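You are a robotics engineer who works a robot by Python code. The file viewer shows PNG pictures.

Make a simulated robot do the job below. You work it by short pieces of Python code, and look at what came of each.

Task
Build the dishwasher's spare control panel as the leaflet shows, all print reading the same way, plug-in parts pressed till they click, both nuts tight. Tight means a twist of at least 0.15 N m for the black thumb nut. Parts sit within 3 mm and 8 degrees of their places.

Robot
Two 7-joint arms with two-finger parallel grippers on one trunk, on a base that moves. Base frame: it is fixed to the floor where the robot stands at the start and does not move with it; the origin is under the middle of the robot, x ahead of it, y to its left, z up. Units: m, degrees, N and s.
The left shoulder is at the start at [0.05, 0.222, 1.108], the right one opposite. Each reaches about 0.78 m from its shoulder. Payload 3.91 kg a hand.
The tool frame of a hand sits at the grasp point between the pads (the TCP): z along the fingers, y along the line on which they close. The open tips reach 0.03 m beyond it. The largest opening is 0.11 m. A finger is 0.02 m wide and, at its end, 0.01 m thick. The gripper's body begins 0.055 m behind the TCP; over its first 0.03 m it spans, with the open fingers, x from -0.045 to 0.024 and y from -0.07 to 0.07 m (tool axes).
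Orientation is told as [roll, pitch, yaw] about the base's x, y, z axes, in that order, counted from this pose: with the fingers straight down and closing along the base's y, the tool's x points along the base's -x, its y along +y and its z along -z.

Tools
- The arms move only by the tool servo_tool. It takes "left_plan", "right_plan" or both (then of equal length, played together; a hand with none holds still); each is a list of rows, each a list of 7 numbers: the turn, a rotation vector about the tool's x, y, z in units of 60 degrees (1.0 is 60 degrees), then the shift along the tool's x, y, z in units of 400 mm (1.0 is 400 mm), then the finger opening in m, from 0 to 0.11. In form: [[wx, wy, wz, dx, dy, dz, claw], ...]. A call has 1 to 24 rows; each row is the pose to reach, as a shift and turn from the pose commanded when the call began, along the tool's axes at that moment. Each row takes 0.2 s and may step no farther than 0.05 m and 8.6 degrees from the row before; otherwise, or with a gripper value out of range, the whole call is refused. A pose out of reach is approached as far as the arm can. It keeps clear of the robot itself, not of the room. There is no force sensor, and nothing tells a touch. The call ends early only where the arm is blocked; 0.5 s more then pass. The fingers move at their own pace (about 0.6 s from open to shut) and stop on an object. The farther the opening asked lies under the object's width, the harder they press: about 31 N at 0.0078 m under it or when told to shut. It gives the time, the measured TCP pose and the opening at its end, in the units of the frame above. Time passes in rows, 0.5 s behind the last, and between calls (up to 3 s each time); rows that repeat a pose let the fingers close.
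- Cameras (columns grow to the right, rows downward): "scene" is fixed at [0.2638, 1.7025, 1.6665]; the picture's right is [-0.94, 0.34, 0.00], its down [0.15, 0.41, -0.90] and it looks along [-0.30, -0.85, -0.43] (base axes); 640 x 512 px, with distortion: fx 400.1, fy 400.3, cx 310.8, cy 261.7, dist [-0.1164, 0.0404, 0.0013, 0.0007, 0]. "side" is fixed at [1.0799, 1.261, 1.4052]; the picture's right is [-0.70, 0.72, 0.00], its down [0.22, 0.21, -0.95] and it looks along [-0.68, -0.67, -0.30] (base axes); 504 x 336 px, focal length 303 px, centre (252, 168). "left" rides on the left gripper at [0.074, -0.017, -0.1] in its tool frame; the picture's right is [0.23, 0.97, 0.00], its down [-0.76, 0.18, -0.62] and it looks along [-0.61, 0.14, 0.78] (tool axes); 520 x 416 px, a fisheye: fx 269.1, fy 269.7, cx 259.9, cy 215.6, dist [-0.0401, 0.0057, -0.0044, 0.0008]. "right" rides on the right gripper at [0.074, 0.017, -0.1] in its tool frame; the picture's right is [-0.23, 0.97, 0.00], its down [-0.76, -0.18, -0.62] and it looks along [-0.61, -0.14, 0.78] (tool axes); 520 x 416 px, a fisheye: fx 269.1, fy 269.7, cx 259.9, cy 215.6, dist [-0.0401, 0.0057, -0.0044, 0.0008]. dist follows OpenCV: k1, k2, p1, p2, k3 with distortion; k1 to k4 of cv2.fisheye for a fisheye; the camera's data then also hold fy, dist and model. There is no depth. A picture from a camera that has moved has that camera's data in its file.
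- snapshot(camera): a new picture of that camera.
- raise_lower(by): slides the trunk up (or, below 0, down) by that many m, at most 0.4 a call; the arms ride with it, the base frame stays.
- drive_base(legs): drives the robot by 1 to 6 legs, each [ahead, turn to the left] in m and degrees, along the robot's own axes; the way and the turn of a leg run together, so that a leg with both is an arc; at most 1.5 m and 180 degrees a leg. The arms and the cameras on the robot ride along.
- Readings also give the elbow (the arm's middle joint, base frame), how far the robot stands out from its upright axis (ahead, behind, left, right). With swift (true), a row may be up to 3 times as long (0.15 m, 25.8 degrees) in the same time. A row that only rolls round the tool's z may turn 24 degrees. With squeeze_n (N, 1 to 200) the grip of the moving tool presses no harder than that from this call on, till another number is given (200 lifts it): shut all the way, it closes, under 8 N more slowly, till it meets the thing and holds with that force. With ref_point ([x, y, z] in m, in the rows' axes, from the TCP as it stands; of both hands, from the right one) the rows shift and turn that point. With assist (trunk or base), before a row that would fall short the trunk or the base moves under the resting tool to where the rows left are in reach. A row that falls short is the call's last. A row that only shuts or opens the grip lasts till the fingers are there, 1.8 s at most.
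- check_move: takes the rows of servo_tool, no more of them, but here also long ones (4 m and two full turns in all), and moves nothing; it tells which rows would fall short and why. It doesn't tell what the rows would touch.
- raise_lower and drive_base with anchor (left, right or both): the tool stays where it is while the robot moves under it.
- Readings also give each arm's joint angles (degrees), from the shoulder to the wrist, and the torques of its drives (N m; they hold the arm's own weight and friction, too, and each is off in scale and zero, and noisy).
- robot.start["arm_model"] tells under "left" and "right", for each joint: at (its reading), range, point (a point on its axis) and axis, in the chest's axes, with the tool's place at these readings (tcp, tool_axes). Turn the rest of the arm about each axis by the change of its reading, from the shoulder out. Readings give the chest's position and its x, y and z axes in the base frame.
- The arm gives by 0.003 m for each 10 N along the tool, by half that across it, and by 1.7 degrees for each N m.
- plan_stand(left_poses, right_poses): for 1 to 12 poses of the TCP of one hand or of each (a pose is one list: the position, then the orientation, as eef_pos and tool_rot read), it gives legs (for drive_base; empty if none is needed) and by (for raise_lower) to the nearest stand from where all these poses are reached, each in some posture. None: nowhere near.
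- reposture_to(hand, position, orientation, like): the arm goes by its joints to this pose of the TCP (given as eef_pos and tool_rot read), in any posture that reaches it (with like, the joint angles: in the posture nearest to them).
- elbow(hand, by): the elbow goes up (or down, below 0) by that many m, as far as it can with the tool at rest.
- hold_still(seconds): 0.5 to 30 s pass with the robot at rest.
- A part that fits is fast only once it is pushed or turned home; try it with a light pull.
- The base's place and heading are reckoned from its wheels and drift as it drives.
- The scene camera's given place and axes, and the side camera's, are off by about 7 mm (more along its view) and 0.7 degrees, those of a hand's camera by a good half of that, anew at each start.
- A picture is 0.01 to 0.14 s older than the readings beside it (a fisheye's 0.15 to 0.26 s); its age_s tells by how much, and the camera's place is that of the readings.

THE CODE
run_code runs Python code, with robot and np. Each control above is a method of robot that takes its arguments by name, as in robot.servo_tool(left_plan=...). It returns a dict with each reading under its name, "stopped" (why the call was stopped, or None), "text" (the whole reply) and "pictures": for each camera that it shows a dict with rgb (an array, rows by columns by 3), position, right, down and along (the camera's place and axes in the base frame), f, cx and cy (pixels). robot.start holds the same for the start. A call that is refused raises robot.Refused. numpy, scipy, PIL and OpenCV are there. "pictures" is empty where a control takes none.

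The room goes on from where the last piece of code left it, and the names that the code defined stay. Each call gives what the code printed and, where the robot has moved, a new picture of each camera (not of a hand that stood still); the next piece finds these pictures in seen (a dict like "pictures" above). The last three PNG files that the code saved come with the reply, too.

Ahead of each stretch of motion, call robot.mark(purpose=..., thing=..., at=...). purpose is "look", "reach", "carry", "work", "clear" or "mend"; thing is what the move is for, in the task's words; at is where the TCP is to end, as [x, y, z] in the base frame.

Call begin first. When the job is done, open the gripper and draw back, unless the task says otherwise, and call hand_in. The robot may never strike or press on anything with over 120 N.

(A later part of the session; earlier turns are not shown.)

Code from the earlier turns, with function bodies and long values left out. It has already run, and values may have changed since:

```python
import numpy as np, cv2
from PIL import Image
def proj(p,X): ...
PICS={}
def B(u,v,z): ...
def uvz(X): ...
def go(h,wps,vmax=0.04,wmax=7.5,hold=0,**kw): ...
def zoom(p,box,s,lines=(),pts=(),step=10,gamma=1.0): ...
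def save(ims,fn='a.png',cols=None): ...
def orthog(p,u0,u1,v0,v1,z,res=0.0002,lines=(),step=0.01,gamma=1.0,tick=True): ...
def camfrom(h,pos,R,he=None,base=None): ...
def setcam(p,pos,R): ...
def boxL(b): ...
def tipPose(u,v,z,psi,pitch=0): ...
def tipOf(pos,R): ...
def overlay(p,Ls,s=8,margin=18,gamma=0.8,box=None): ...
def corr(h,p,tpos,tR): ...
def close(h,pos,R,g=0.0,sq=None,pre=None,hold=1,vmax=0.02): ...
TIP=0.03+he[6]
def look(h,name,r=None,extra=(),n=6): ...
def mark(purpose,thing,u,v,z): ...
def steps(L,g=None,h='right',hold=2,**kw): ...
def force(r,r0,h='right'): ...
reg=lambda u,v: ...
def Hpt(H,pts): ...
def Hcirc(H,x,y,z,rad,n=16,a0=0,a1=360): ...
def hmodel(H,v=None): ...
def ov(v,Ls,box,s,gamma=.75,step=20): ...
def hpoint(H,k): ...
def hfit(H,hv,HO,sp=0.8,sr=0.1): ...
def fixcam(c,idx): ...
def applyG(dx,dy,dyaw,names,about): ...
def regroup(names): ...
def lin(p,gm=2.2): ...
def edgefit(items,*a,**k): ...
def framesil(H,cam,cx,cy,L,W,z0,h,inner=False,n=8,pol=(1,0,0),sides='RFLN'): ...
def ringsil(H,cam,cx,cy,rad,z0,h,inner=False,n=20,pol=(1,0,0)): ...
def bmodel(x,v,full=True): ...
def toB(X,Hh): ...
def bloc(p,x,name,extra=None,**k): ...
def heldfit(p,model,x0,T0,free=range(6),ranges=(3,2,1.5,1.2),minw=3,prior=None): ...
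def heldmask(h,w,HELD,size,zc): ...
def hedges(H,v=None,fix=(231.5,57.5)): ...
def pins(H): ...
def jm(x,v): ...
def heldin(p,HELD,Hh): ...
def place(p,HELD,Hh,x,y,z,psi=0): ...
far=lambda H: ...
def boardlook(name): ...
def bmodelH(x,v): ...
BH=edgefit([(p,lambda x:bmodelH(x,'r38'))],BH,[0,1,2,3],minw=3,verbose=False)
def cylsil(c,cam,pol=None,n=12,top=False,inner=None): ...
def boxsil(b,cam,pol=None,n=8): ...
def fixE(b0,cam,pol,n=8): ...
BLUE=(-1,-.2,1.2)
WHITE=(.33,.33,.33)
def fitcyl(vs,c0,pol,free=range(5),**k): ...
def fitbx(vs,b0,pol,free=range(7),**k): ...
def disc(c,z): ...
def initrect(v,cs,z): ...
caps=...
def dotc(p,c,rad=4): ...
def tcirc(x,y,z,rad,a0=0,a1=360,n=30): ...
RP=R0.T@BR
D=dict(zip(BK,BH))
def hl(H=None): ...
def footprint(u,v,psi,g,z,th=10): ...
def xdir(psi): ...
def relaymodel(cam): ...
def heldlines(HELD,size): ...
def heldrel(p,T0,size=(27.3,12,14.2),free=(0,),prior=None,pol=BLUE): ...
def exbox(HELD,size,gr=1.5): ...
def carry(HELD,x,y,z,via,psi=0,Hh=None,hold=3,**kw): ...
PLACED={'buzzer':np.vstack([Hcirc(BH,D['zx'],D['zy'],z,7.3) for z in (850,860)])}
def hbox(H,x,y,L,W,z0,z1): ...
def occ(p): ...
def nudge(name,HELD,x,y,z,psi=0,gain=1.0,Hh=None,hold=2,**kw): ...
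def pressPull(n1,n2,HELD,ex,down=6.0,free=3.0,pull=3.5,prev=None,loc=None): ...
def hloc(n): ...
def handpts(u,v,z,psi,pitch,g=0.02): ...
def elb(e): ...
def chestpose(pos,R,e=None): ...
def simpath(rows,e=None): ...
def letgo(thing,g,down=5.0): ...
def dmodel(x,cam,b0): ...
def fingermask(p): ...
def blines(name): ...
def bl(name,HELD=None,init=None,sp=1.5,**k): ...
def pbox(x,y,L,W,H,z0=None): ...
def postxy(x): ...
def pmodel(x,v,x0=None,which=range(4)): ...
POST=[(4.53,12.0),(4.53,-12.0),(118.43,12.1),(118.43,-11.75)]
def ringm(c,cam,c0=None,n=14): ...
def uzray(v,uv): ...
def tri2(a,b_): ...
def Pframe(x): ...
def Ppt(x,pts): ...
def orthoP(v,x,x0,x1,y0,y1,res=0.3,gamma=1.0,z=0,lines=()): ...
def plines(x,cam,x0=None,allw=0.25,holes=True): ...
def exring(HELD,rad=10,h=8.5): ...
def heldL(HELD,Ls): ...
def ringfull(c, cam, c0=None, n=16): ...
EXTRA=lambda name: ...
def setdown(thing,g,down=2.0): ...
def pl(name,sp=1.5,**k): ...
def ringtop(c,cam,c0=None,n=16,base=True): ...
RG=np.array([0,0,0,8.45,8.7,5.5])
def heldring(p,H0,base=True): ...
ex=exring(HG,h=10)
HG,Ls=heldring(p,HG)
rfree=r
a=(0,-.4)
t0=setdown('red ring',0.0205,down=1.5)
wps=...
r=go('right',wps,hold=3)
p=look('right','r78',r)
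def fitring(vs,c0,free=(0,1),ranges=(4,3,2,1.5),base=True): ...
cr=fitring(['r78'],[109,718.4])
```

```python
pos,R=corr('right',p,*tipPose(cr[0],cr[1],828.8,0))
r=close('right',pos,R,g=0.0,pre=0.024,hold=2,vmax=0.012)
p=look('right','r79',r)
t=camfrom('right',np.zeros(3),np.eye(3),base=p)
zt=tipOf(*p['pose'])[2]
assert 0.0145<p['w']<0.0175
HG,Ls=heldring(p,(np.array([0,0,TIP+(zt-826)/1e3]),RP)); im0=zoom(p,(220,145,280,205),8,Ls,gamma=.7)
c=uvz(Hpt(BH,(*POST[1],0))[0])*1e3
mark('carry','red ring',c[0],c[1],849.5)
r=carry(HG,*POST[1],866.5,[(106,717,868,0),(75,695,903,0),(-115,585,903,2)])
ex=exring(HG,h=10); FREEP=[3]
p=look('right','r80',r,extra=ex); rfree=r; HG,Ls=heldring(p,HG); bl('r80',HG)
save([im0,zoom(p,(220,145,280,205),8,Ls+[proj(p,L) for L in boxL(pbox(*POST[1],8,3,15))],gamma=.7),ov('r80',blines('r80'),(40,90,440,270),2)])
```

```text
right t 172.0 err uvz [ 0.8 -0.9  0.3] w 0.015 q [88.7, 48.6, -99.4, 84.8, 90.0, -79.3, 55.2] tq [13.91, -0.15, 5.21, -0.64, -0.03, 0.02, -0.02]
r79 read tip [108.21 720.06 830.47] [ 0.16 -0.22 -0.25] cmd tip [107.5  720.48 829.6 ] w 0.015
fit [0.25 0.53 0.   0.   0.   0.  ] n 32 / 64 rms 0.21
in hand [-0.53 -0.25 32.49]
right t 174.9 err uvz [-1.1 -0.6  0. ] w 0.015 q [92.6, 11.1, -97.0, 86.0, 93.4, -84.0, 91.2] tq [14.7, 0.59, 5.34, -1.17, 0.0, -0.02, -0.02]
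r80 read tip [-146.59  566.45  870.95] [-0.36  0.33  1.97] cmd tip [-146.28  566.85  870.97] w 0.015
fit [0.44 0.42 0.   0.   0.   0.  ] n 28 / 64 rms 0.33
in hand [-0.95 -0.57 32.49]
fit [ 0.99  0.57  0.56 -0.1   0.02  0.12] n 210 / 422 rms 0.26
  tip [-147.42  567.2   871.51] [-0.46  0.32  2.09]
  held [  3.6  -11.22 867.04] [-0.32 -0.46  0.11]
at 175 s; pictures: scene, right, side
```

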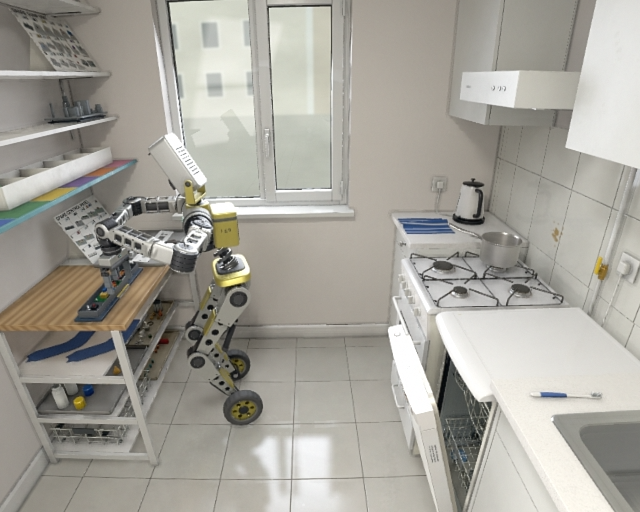

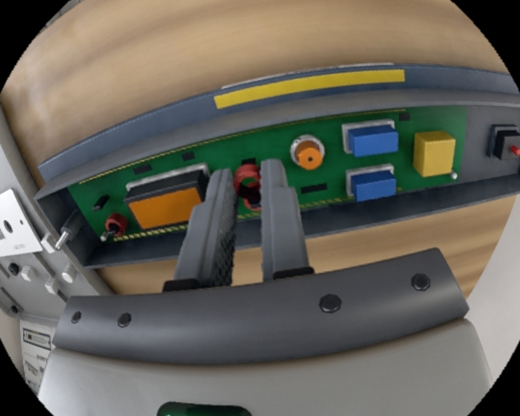

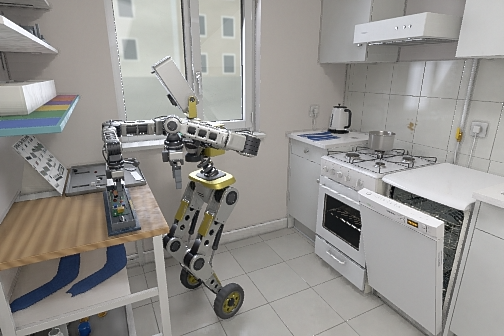

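```python
def save(ims,fn='a.png',cols=None):
    if not isinstance(ims,list): ims=[ims]
    cols=cols or len(ims); rows=[]
    for i in range(0,len(ims),cols):
        H=max(a.shape[0] for a in ims[i:i+cols]); rows.append(np.hstack([np.pad(a,((0,H-a.shape[0]+4),(0,4),(0,0))) for a in ims[i:i+cols]]))
    W=max(a.shape[1] for a in rows); out=np.vstack([np.pad(a,((0,0),(0,W-a.shape[1]),(0,0))) for a in rows])
    s=min(1,1850/out.shape[1],1850/out.shape[0])
    if s<1: out=cv2.resize(out,None,fx=s,fy=s,interpolation=cv2.INTER_AREA)
    Image.fromarray(out).save(fn)
Lr=[]
for sy in(1,-1):
    b0=pbox(D['rx'],sy*D['ry'],27.5,12.3,14.2)
    b1=edgefit([(p,fixE(b0,p['position'],BLUE))],b0,[0,1,6],minw=2); Lr+=boxL(b0)
save([im0,zoom(p,(220,145,280,205),8,Ls+[proj(p,L) for L in boxL(pbox(*POST[1],8,3,15))],gamma=.7),ov('r80',Lr,(330,110,420,210),7)])
```

```text
fit [-222.1   593.38  846.76    1.98   27.5    12.3    14.04] n 19 / 48 rms 0.11
fit [-221.73  560.86  846.76    1.98   27.5    12.3    14.22] n 16 / 48 rms 0.21
at 175 s; pictures: a.png
```

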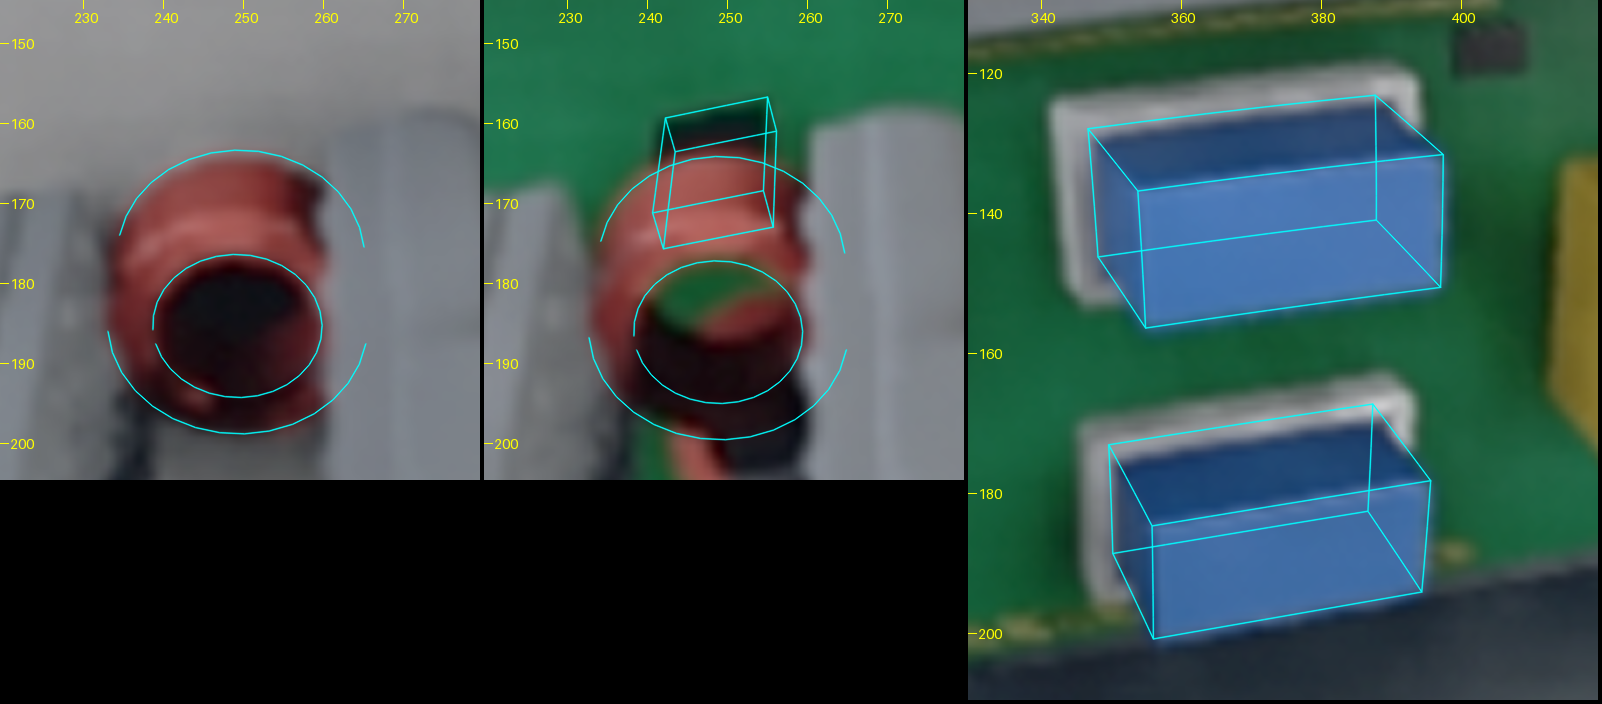

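```python
HG=(np.array([-.3,-.15,32.0])/1e3,RP)
r=nudge('r80',HG,*POST[1],863.2,gain=0.5); rfree=r
p=look('right','r81',r,extra=ex); bl('r81',HG)
o,_=heldin(p,HG,BH); e=np.array(POST[1])-o[:2]; print(e)
im0=ov('r81',boxL(pbox(*POST[1],8,3,15)),(225,145,275,205),9)
if abs(e[0])<1.2 and abs(e[1])<1.6:
    a=tuple(e*0.8); dz=846.3-o[2]
    r=steps([(*a,-0.5),(*a,-2.5),(*a,-6),(*a,-10),(*a,-14),(*a,dz)],hold=2)
    p=look('right','r82',r,extra=ex); bl('r82',HG); print(force(r,rfree))
    save([im0,zoom('r82',(215,145,285,215),8,gamma=.6)])
else: save([im0])
```

```text
right t 175.6 err uvz [0.5 0.2 0.4] w 0.015 q [92.3, 11.7, -97.3, 87.0, 92.4, -83.1, 91.8] tq [14.33, 0.1, 5.36, -1.02, 0.0, 0.01, -0.03]
r81 read tip [-145.47  567.43  867.05] [ 0.23 -0.19  1.99] cmd tip [-145.71  566.78  866.64] w 0.015
fit [ 0.47  0.72  0.49 -0.19  0.03  0.07] n 204 / 422 rms 0.26
  tip [-146.21  567.65  867.54] [ 0.04 -0.21  2.07]
  held [  4.65 -11.42 863.57] [0.21 0.04 0.09]
[-0.1178 -0.5821]
right t 177.3 err uvz [-0.1 -0.1  0.7] w 0.015 q [90.6, 11.5, -98.3, 86.8, 90.8, -81.7, 91.9] tq [14.21, -0.23, 5.48, -0.77, -0.03, 0.02, -0.04]
r82 read tip [-145.39  566.4   850.44] [ 0.18 -0.17  1.96] cmd tip [-145.8   566.31  849.37] w 0.015
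fit [ 0.73  0.51  0.42 -0.15  0.05  0.14] n 207 / 422 rms 0.26
  tip [-146.04  566.92  850.86] [ 0.02 -0.17  2.1 ]
  held [  4.79 -12.16 846.88] [0.17 0.02 0.12]
[-0.3 -0.2 -0.1]
at 177 s; pictures: scene, right, side, a.png
```

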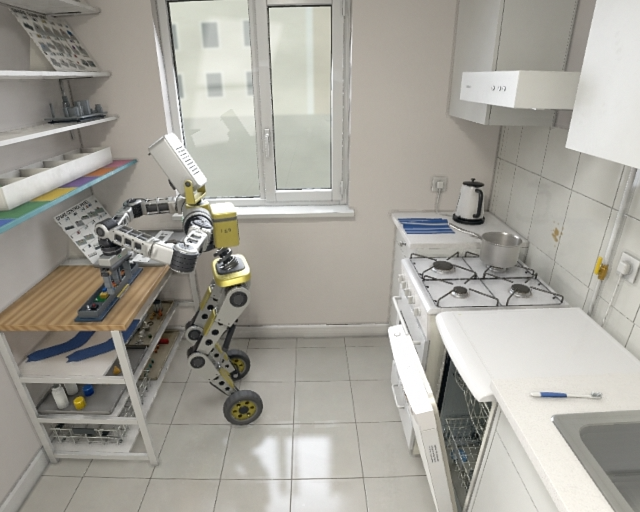

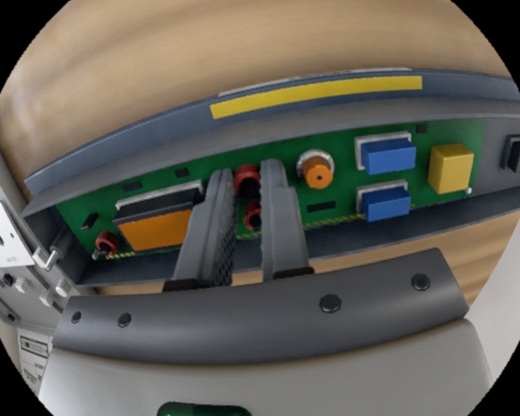

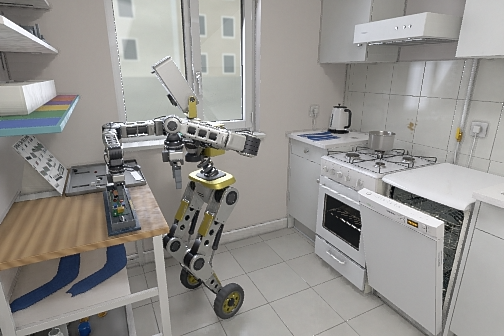

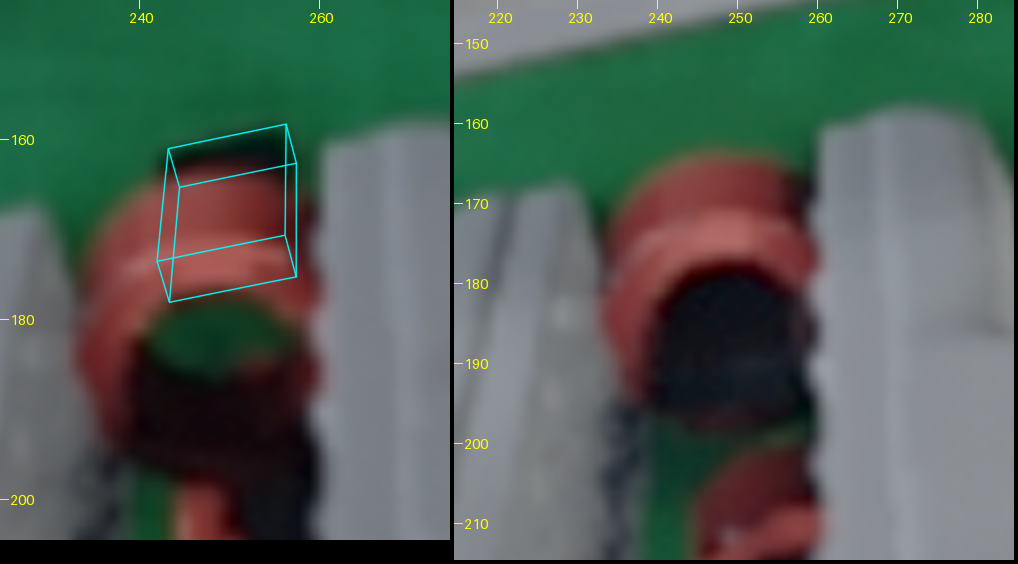

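```python
t0=setdown('red ring',0.021,down=2.0)
PLACED['ring1']=np.vstack([Hcirc(BH,*POST[1],z,9) for z in (847,856)])
cA=fitring(['r61','r62','r39','r40'],[416.3,679.7])
mark('reach','red ring',cA[0],cA[1],829)
wps=[(*tipPose(t0[0],t0[1],882,2),.021),(*tipPose(t0[0]+25,t0[1]+10,905,2),.022),(*tipPose(150,650,908,1),.024),(*tipPose(cA[0]-30,cA[1]-4,895,0),.024),(*tipPose(cA[0],cA[1],873,0),.024),(*tipPose(cA[0],cA[1],853,0),.024)]
r=go('right',wps,hold=3)
p=look('right','r83',r); pl('r83')
cr=fitring(['r83'],cA)
save([p['rgb'],overlay('r83',ringtop(cr,p['position']),s=7,margin=20)])
```

```text
right t 177.9 err uvz [-0.2  0.1  0.7] w 0.015 q [90.4, 11.5, -98.3, 86.5, 90.7, -81.6, 91.7] tq [13.94, -0.45, 5.21, -0.91, -0.1, 0.03, 0.0]
right t 178.4 err uvz [0.7 0.6 0.2] w 0.0214 q [90.5, 11.5, -98.2, 86.5, 90.8, -81.8, 91.7] tq [14.77, 0.31, 5.49, -0.59, 0.04, -0.05, 0.03]
fit [415.73 678.81 826.     8.45   8.7    5.5 ] n 239 / 256 rms 0.33
right t 182.7 err uvz [ 0.4  1.7 -0.6] w 0.0232 q [87.1, 87.2, -94.8, 83.2, 90.8, -82.4, 14.4] tq [7.72, 0.93, 5.31, -0.29, -0.05, -0.02, 0.04]
r83 read tip [415.68 679.9  852.38] [-0.05  0.15  0.17] cmd tip [415.73 678.81 853.  ] w 0.0232
fit [-0.14  0.35  0.09  0.01  0.   -0.01] n 118 / 327 rms 0.1
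  tip [415.39 679.64 852.47] [-0.04  0.16  0.16]
fit [415.5  678.97 826.     8.45   8.7    5.5 ] n 60 / 64 rms 0.23
at 183 s; pictures: scene, right, side, a.png
```

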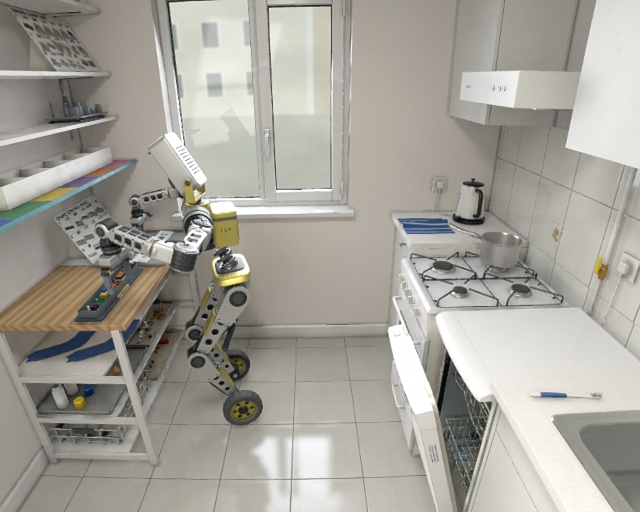

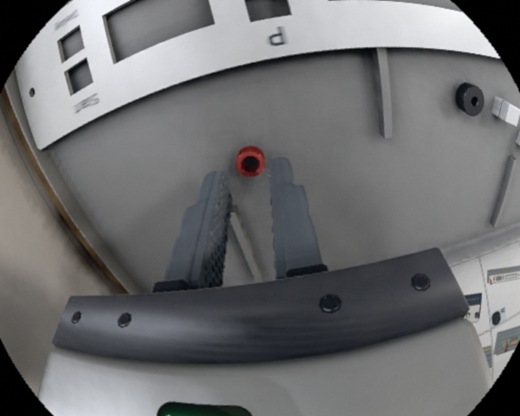

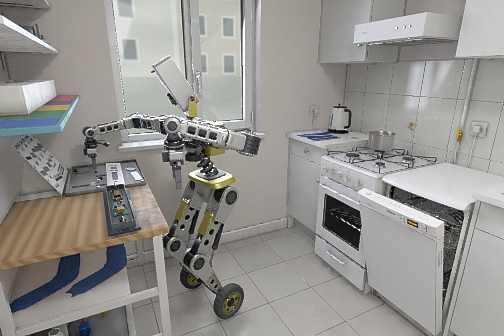

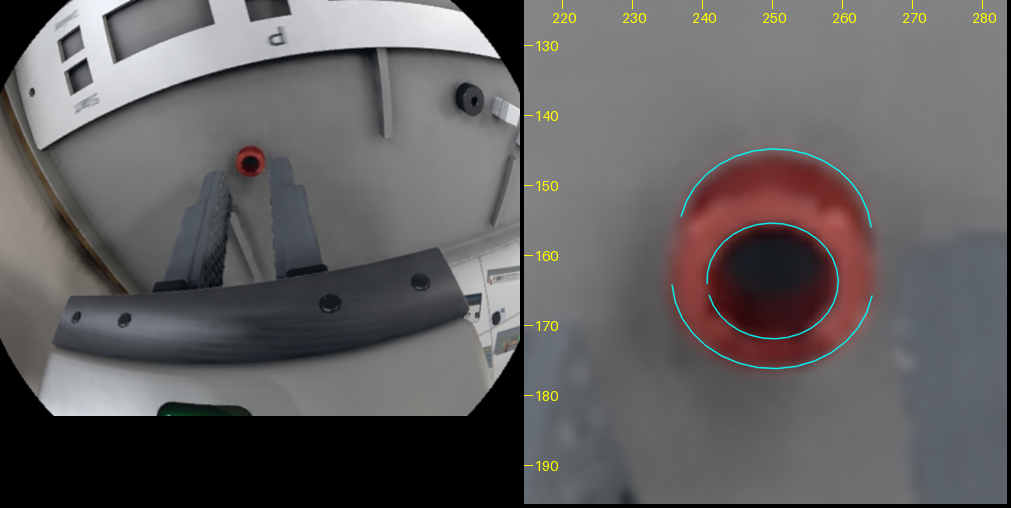

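```python
pos,R=corr('right',p,*tipPose(cr[0],cr[1],828.6,0))
r=close('right',pos,R,g=0.0,pre=0.023,hold=2,vmax=0.012)
p=look('right','r84',r); pl('r84')
t=camfrom('right',np.zeros(3),np.eye(3),base=p)
zt=tipOf(*p['pose'])[2]
assert 0.0145<p['w']<0.0175
HG,Ls=heldring(p,(np.array([0,0,TIP+(zt-826)/1e3]),RP)); im0=zoom(p,(220,145,280,205),8,Ls,gamma=.7)
c=uvz(Hpt(BH,(*POST[3],0))[0])*1e3
mark('carry','red ring',c[0],c[1],849.5)
r=carry(HG,*POST[3],866.5,[(cr[0]-2,cr[1],868,0),(375,672,903,0),(150,625,908,1),(0,578,905,2)])
ex=exring(HG,h=10); FREEP=[]
p=look('right','r85',r,extra=ex); rfree=r; bl('r85',HG)
save([im0,zoom(p,(220,145,280,205),8,Ls+[proj(p,L) for L in boxL(pbox(*POST[3],8,3,15))],gamma=.7),ov('r85',blines('r85'),(100,90,500,270),2)])
```

```text
right t 184.6 err uvz [0.4 1.3 0.6] w 0.0155 q [84.3, 86.5, -96.2, 82.2, 91.4, -78.2, 14.5] tq [7.53, 1.2, 5.19, -0.82, -0.02, -0.01, 0.01]
r84 read tip [415.87 679.78 829.45] [-0.06  0.19 -0.28] cmd tip [415.83 678.14 829.13] w 0.0155
fit [-0.28 -0.36  0.08  0.03 -0.01 -0.06] n 103 / 327 rms 0.11
  tip [416.29 679.64 829.53] [-0.03  0.19 -0.34]
fit [ 0.42 -0.55  0.    0.    0.    0.  ] n 30 / 64 rms 0.23
in hand [ 0.55 -0.42 31.55]
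right t 188.3 err uvz [-2.4  1.1 -0.7] w 0.0155 q [89.0, 33.1, -93.0, 106.8, 88.2, -87.0, 90.4] tq [13.52, 0.34, 5.46, -0.23, 0.03, 0.03, -0.02]
r85 read tip [-34.44 572.61 869.  ] [-0.2   0.08  2.03] cmd tip [-32.58 572.11 870.03] w 0.0155
fit [ 1.38  0.81  0.84 -0.05  0.01  0.11] n 153 / 392 rms 0.28
  tip [-35.65 573.63 869.84] [-0.26  0.08  2.14]
  held [115.44 -10.13 866.31] [-0.08 -0.26  0.16]
at 188 s; pictures: scene, right, side, a.png
```

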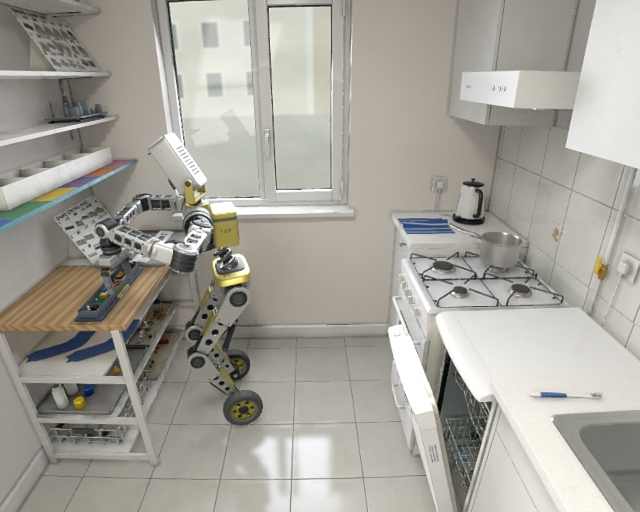

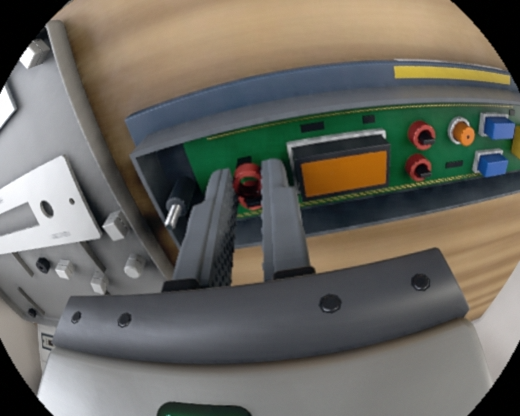

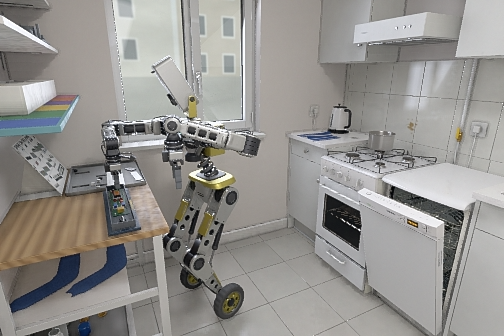

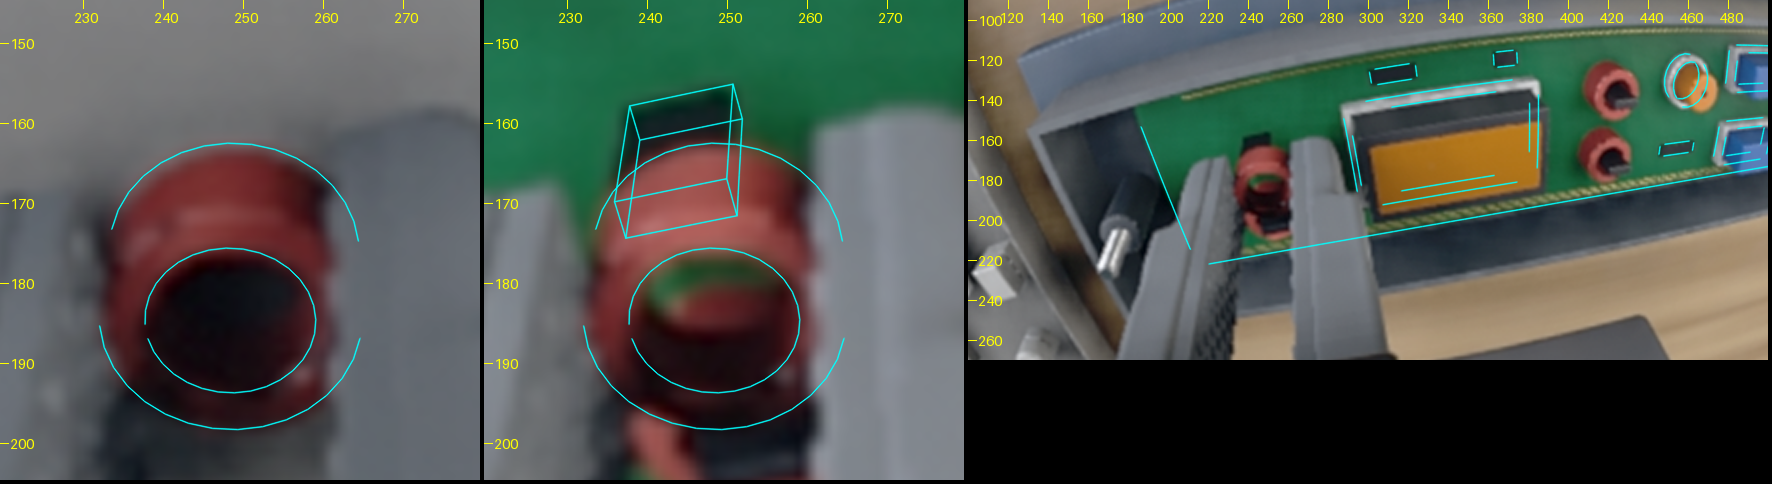

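```python
HG=(np.array([.3,-.1,31.55])/1e3,RP)
r=nudge('r85',HG,*POST[3],863.2,gain=0.6); rfree=r
p=look('right','r86',r,extra=ex); bl('r86',HG)
o,_=heldin(p,HG,BH); e=np.array(POST[3])-o[:2]; print(e)
im0=ov('r86',boxL(pbox(*POST[3],8,3,15)),(225,145,275,205),9)
if abs(e[0])<1.2 and abs(e[1])<1.6:
    a=tuple(e*0.8); dz=846.3-o[2]
    r=steps([(*a,-0.5),(*a,-2.5),(*a,-6),(*a,-10),(*a,-14),(*a,dz)],hold=2)
    p=look('right','r87',r,extra=ex); bl('r87',HG); print(force(r,rfree))
    save([im0,zoom('r87',(215,145,285,215),8,gamma=.6)])
else: save([im0])
```

```text
right t 189.0 err uvz [-0.9  1.7  0.2] w 0.0155 q [88.7, 34.0, -93.1, 107.5, 87.7, -86.3, 90.2] tq [12.54, 0.09, 5.69, -0.24, -0.07, 0.12, -0.07]
r86 read tip [-32.05 572.54 867.3 ] [ 0.43 -0.03  1.89] cmd tip [-30.66 571.05 866.92] w 0.0155
fit [ 1.77  0.72 -0.71 -0.16  0.06  0.24] n 120 / 392 rms 0.3
  tip [-33.25 573.95 866.6 ] [ 0.26 -0.03  2.14]
  held [117.7   -9.64 863.07] [0.03 0.26 0.15]
[ 0.7282 -2.1143]
at 189 s; pictures: scene, right, side, a.png
```

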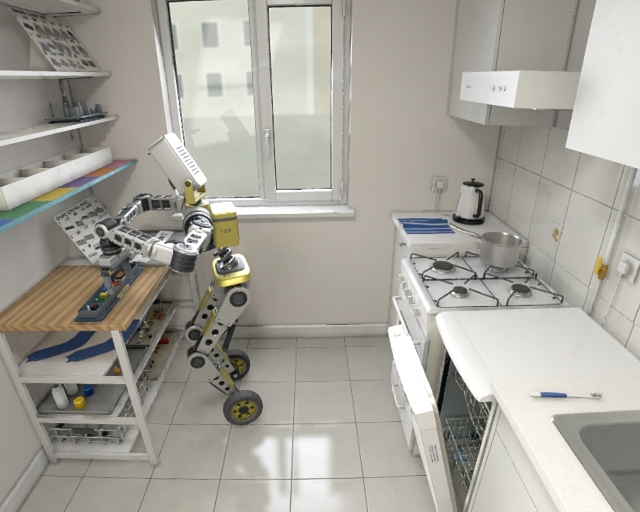

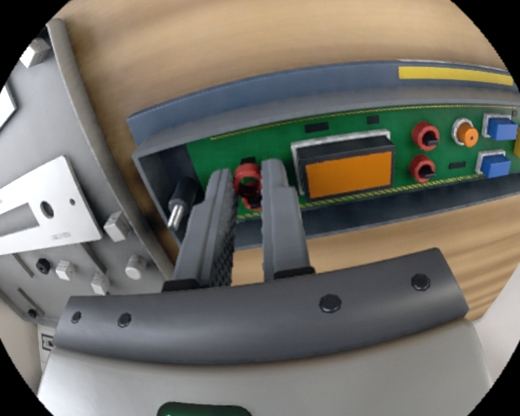

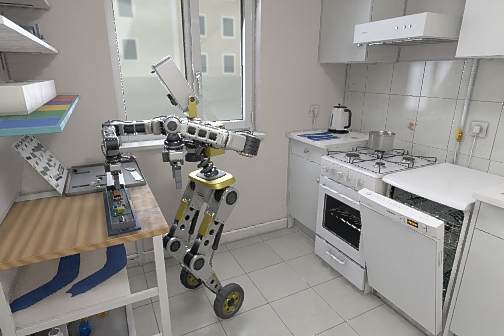

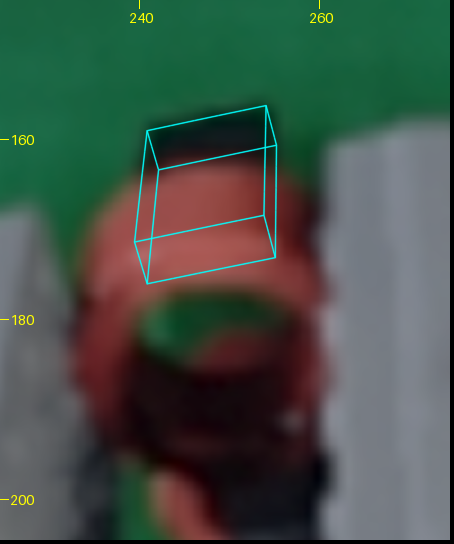

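```python
a=(0.55,-1.7); dz=846.3-o[2]
r=steps([(*a,0),(*a,-0.7),(*a,-2.5),(*a,-6),(*a,-10),(*a,-14),(*a,dz)],hold=2)
p=look('right','r87',r,extra=ex); bl('r87',HG); print(force(r,rfree))
save([zoom('r87',(215,145,285,215),8,gamma=.6)])
```

```text
right t 190.9 err uvz [-0.6  0.7  0.3] w 0.0155 q [86.9, 34.3, -94.0, 108.2, 85.5, -84.8, 90.8] tq [11.07, 0.44, 3.97, 0.26, 0.3, -0.45, -0.01]
r87 read tip [-31.2  569.34 851.49] [ 0.62 -0.16  2.03] cmd tip [-30.11 569.35 850.15] w 0.0155
fit [ 0.21  0.41  0.52  0.   -0.01  0.01] n 75 / 392 rms 0.29
  tip [-31.65 569.4  852.01] [ 0.62 -0.18  2.04]
  held [119.11 -14.24 848.48] [0.18 0.62 0.06]
[ 3.  -1.9 -2.7]
at 191 s; pictures: scene, right, side, a.png
```

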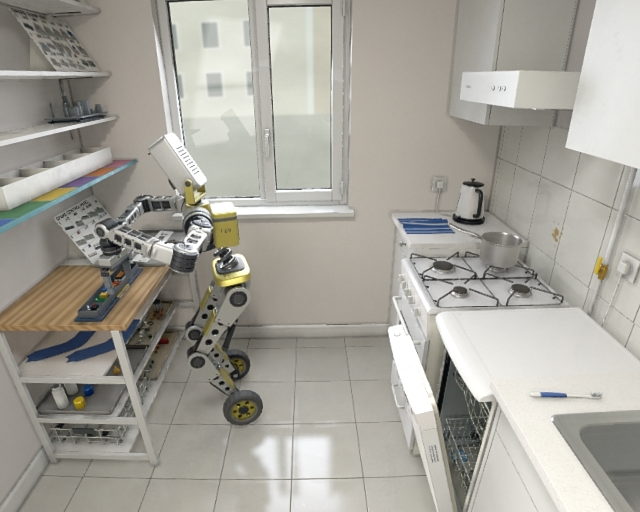

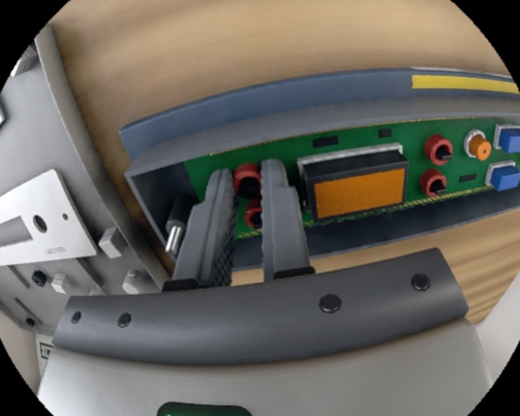

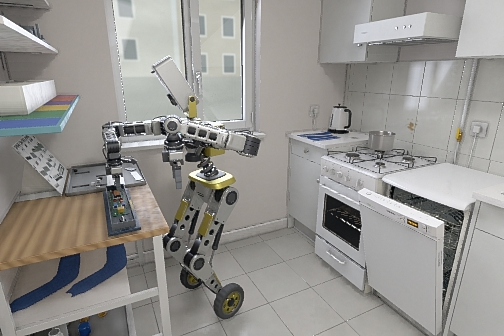

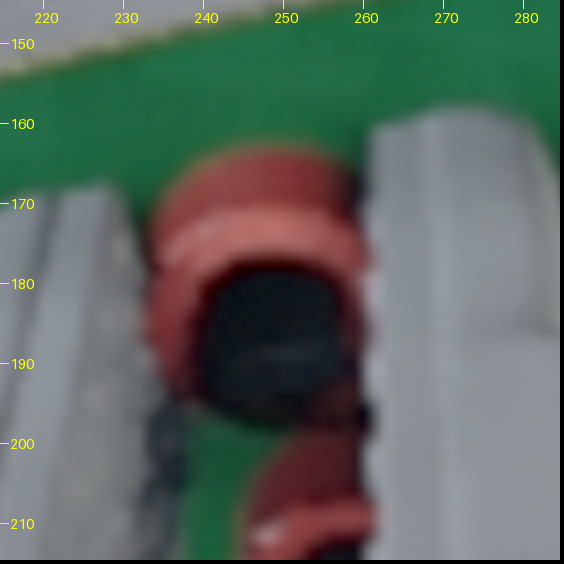

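```python
bl('r87',HG,ranges=(6,5,4,3,2,1.5,1.2)); hloc('r86'); hloc('r87')
save([ov('r87',blines('r87')+hl(),(100,60,520,270),4)])
```

```text
fit [ 1.9   0.07  0.66 -0.07  0.03  0.15] n 121 / 392 rms 0.28
  tip [-31.87 571.09 852.15] [ 0.55 -0.15  2.18]
  held [118.96 -12.54 848.62] [0.15 0.55 0.2 ]
fit [ 0.67 -0.16 -0.09 -0.04  0.08  0.29] n 86 / 136 rms 0.14
  tip [-32.09 573.19 867.21] [0.36 0.03 2.18]
fit [ 0.72 -0.63  0.29  0.    0.03  0.05] n 71 / 136 rms 0.21
  tip [-30.85 570.22 851.78] [ 0.61 -0.14  2.08]
at 191 s; pictures: a.png
```

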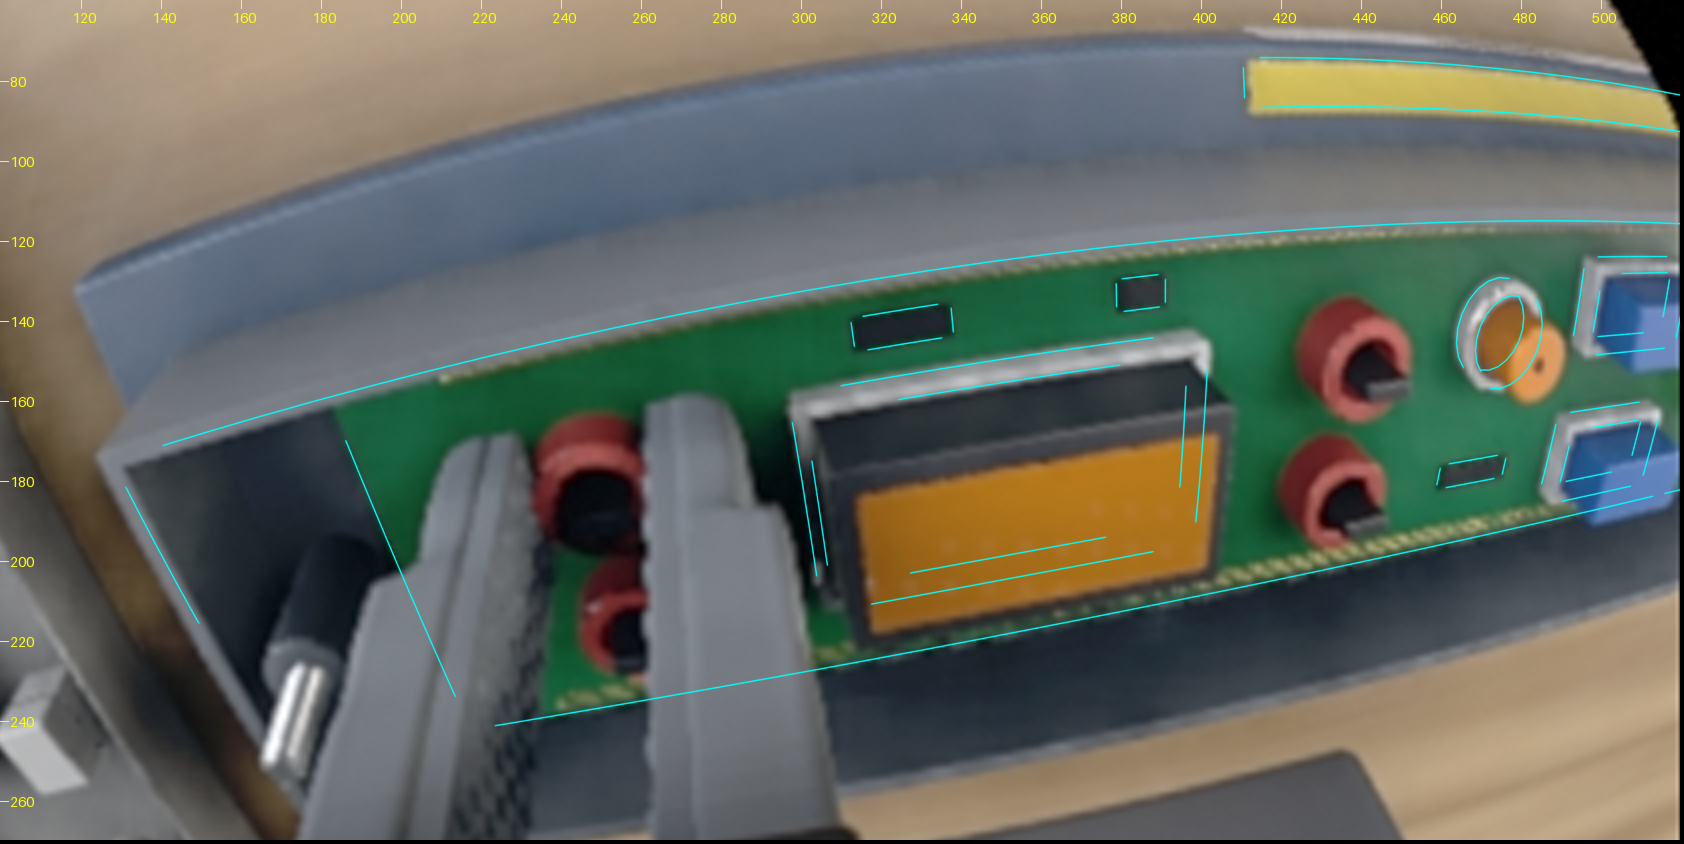

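```python
print(caps)
def capb(i,H=16): c=caps[i]; return np.array([c[0],c[1],826,c[2],17.6,14.5,H],float)
ims=[]
for v,i in (('r73',0),('r74',0),('r73',1),('r74',1),('r78',1),('r74',2),('r25',2),('r73',3)):
    ims.append(overlay(v,boxL(capb(i)),s=7,margin=8,gamma=1.2))
save(ims,cols=4)
```

```text
[array([218.7974, 662.0484, -13.6594,  17.7506,  14.4413]), array([174.5088, 689.1107,  69.5551,  17.7916,  14.5055]), array([ 94.4928, 612.4359, -83.3219,  17.2515,  14.5136]), array([102.5539, 446.3414, -62.2408,  17.6033,  14.9291])]
at 191 s; pictures: a.png
```

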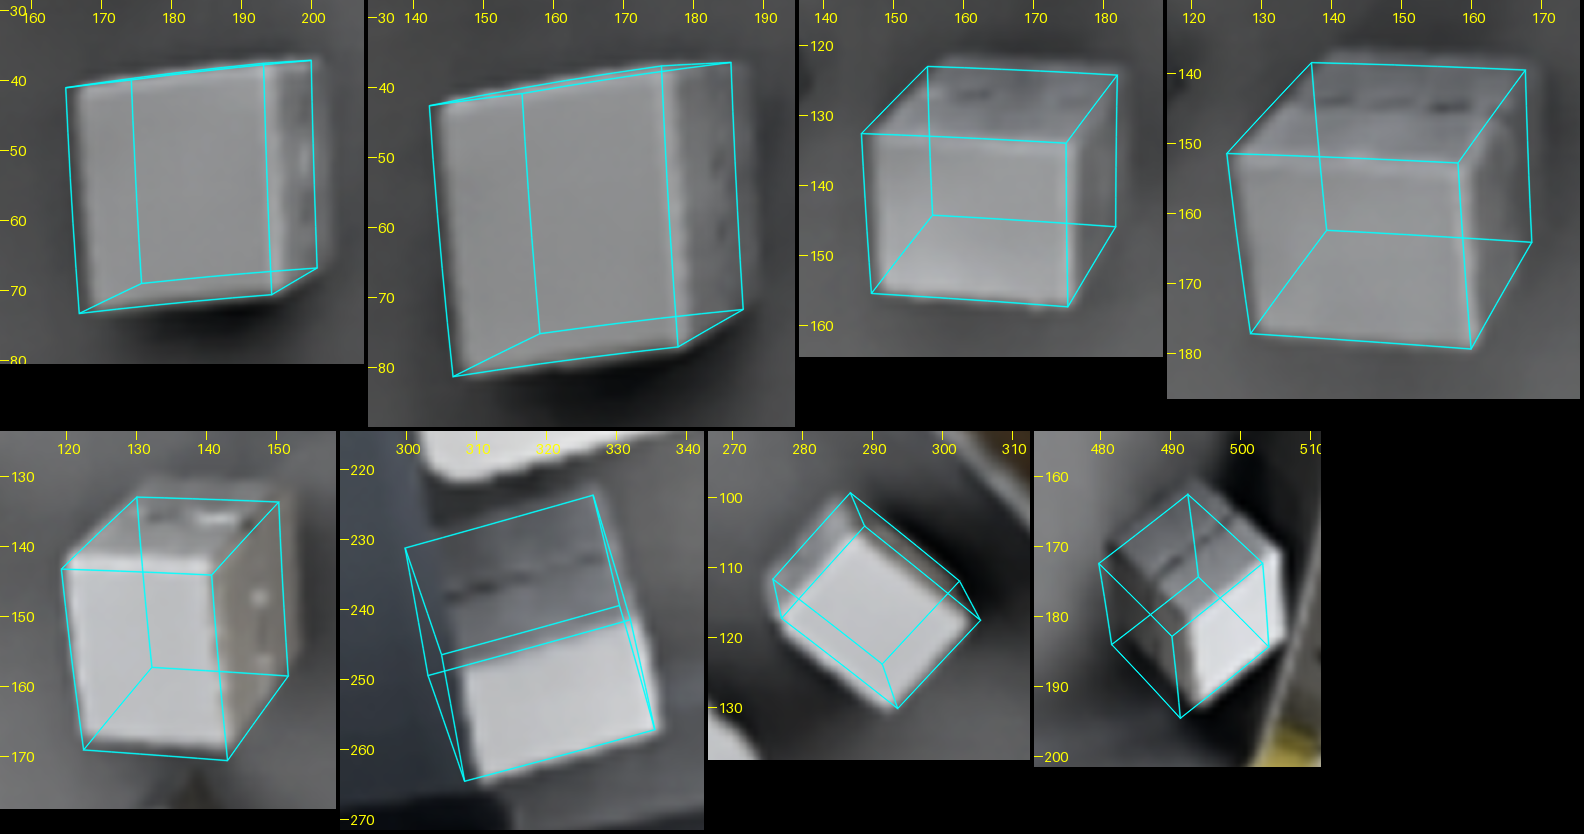

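```python
q=PICS['r78']; setcam(q,q['pose'][0]+B(.0025,0.0001,0),q['pose'][1])
CB=[]
for i,vs in ((0,['r73','r74','r39','r40','r83']),(1,['r73','r74','r39','r40','r78'])):
    CB.append(fitbx(vs,capb(i,16.5),WHITE,free=[0,1,3,4,5,6],ranges=(4,3,2,1.5,1.2)))
CB.append(fitbx(['r25','r74','r85','r86'],np.r_[capb(2)[:4],CB[0][4:]],WHITE,free=[0,1,3],ranges=(4,3,2,1.5)))
CB.append(fitbx(['r73','r74'],np.r_[capb(3)[:4],CB[0][4:]],WHITE,free=[0,1,3],ranges=(4,3,2,1.5)))
save([orthog('r74',.14,.25,.64,.74,.835,res=.0002,gamma=.9,lines=footprint(*CB[1][:2],CB[1][3],24,835)+footprint(*CB[0][:2],CB[0][3],24,835)),orthog('r78',.14,.25,.64,.74,.835,res=.0002,gamma=.9),orthog('r25',.06,.17,.40,.50,.848,res=.0002,gamma=.9),orthog('r73',.06,.17,.40,.50,.848,res=.0002,gamma=.9,lines=footprint(*CB[3][:2],CB[3][3],24,848)),orthog('r85',.06,.17,.40,.50,.848,res=.0002,gamma=.9,lines=footprint(*CB[3][:2],CB[3][3],24,848))],cols=3)
```

```text
fit [218.63 660.43 826.   -13.16  17.17  13.84  18.96] n 215 / 240 rms 0.25
fit [174.9  687.39 826.    69.05  16.86  14.21  18.06] n 213 / 240 rms 0.24
fit [ 95.72 611.72 826.   -84.91  17.17  13.84  18.96] n 100 / 192 rms 0.36
fit [105.68 446.06 826.   -72.52  17.17  13.84  18.96] n 59 / 96 rms 0.31
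at 191 s; pictures: a.png
```

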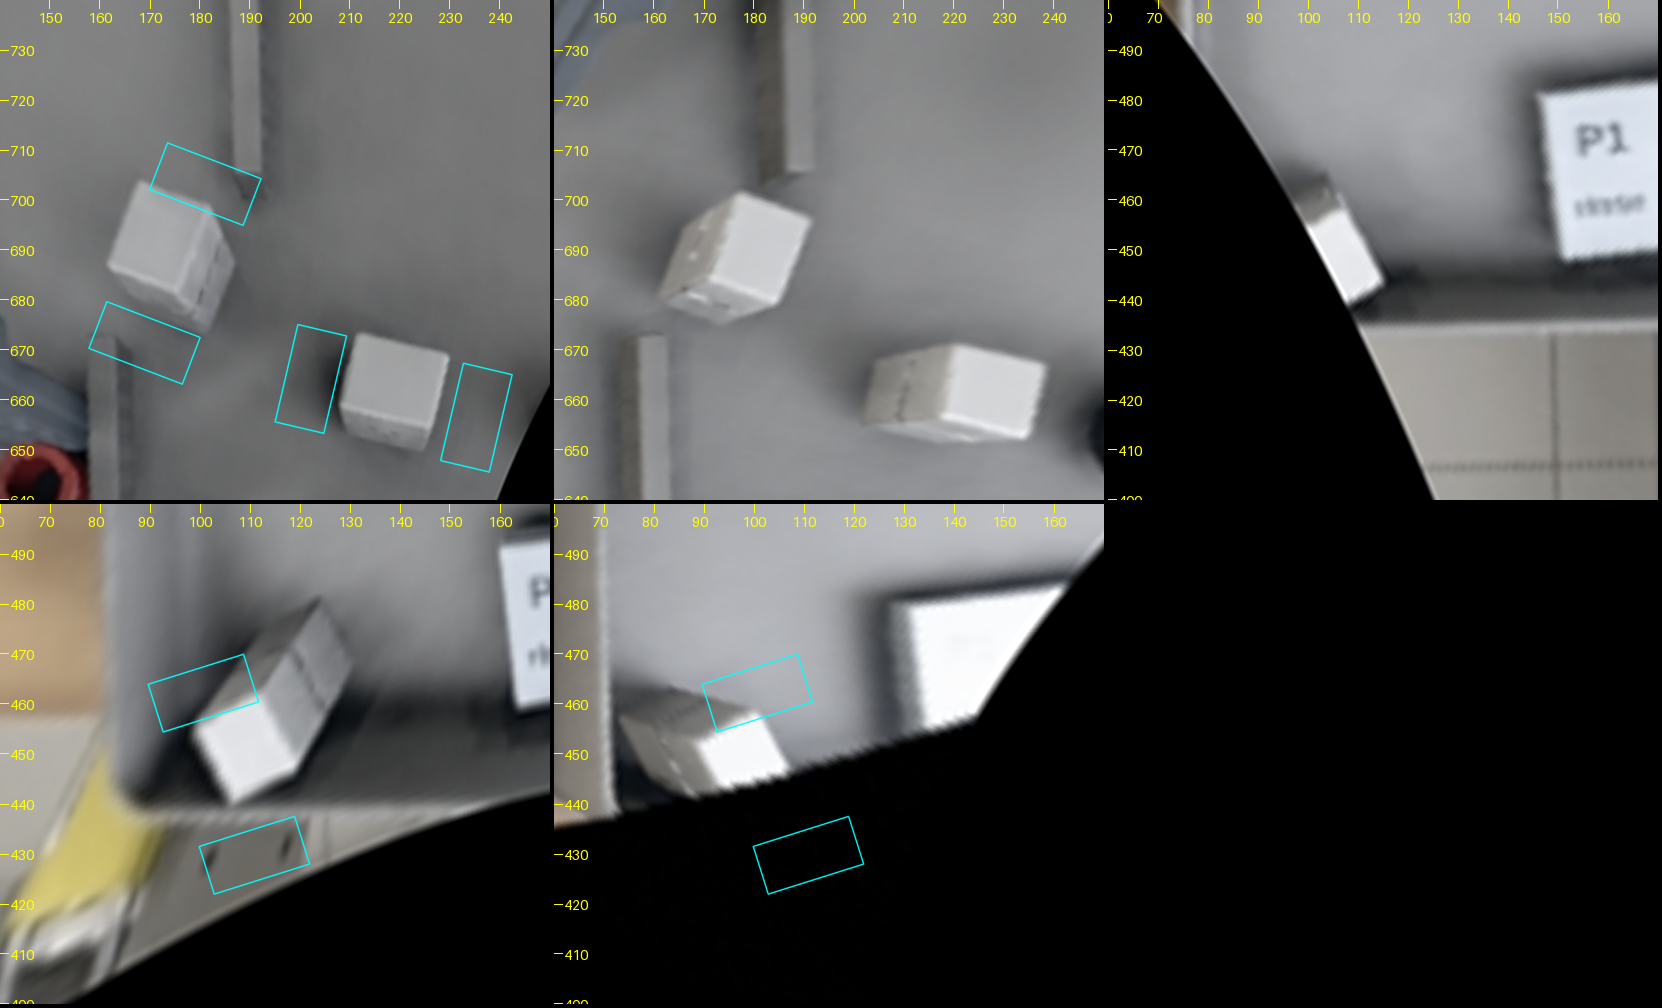

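```python
t0=setdown('red ring',0.021,down=2.0)
PLACED['ring3']=np.vstack([Hcirc(BH,*POST[3],z,9) for z in (847,856)])
CS=(17.1,14.0,18.5)
b=np.r_[CB[0][:4],CS]
mark('reach','white button cap',b[0],b[1],837.5)
wps=[(*tipPose(t0[0],t0[1]+.5,885,2),.021),(*tipPose(t0[0]+15,t0[1]+8,905,1),.022),(*tipPose(b[0]-35,b[1]-10,900,-11),.025),(*tipPose(b[0],b[1],878,b[3]),.025),(*tipPose(b[0],b[1],860,b[3]),.025)]
r=go('right',wps,hold=3)
p=look('right','r88',r); pl('r88')
b=fitbx(['r88'],b,WHITE,free=[0,1,3],ranges=(4,3,2,1.5))
fitbx(['r88','r73','r74'],b,WHITE,free=[0,1,3,4,5,6],ranges=(2,1.5))
save([p['rgb'],overlay('r88',boxL(b),s=7,margin=20)])
```

```text
right t 191.6 err uvz [-2.   0.5  2.2] w 0.0155 q [86.7, 34.3, -94.0, 108.0, 85.5, -84.7, 90.6] tq [11.56, 0.44, 4.04, -0.45, 0.09, -0.49, -0.04]
right t 192.1 err uvz [ 1.3  0.7 -0.5] w 0.0208 q [86.8, 34.1, -94.2, 107.9, 85.6, -85.1, 90.7] tq [13.42, -0.48, 5.39, -0.45, 0.02, -0.02, 0.02]
right t 194.8 err uvz [ 0.5 -0.9  2.3] w 0.0246 q [86.2, 72.5, -91.9, 104.1, 87.5, -85.0, 63.3] tq [10.2, 0.83, 5.61, -0.17, -0.04, -0.01, 0.02]
r88 read tip [219.86 660.28 862.26] [ -0.17  -0.04 -12.99] cmd tip [218.63 660.43 860.  ] w 0.0246
fit [ 1.48  0.25  0.21 -0.05 -0.03 -0.03] n 212 / 327 rms 0.09
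  tip [219.13 661.6  862.47] [ -0.2   -0.1  -13.02]
fit [217.41 660.9  826.   -13.71  17.1   14.    18.5 ] n 36 / 48 rms 0.23
fit [217.14 660.84 826.   -13.62  17.6   13.79  18.74] n 68 / 144 rms 0.16
at 195 s; pictures: scene, right, side, a.png
```

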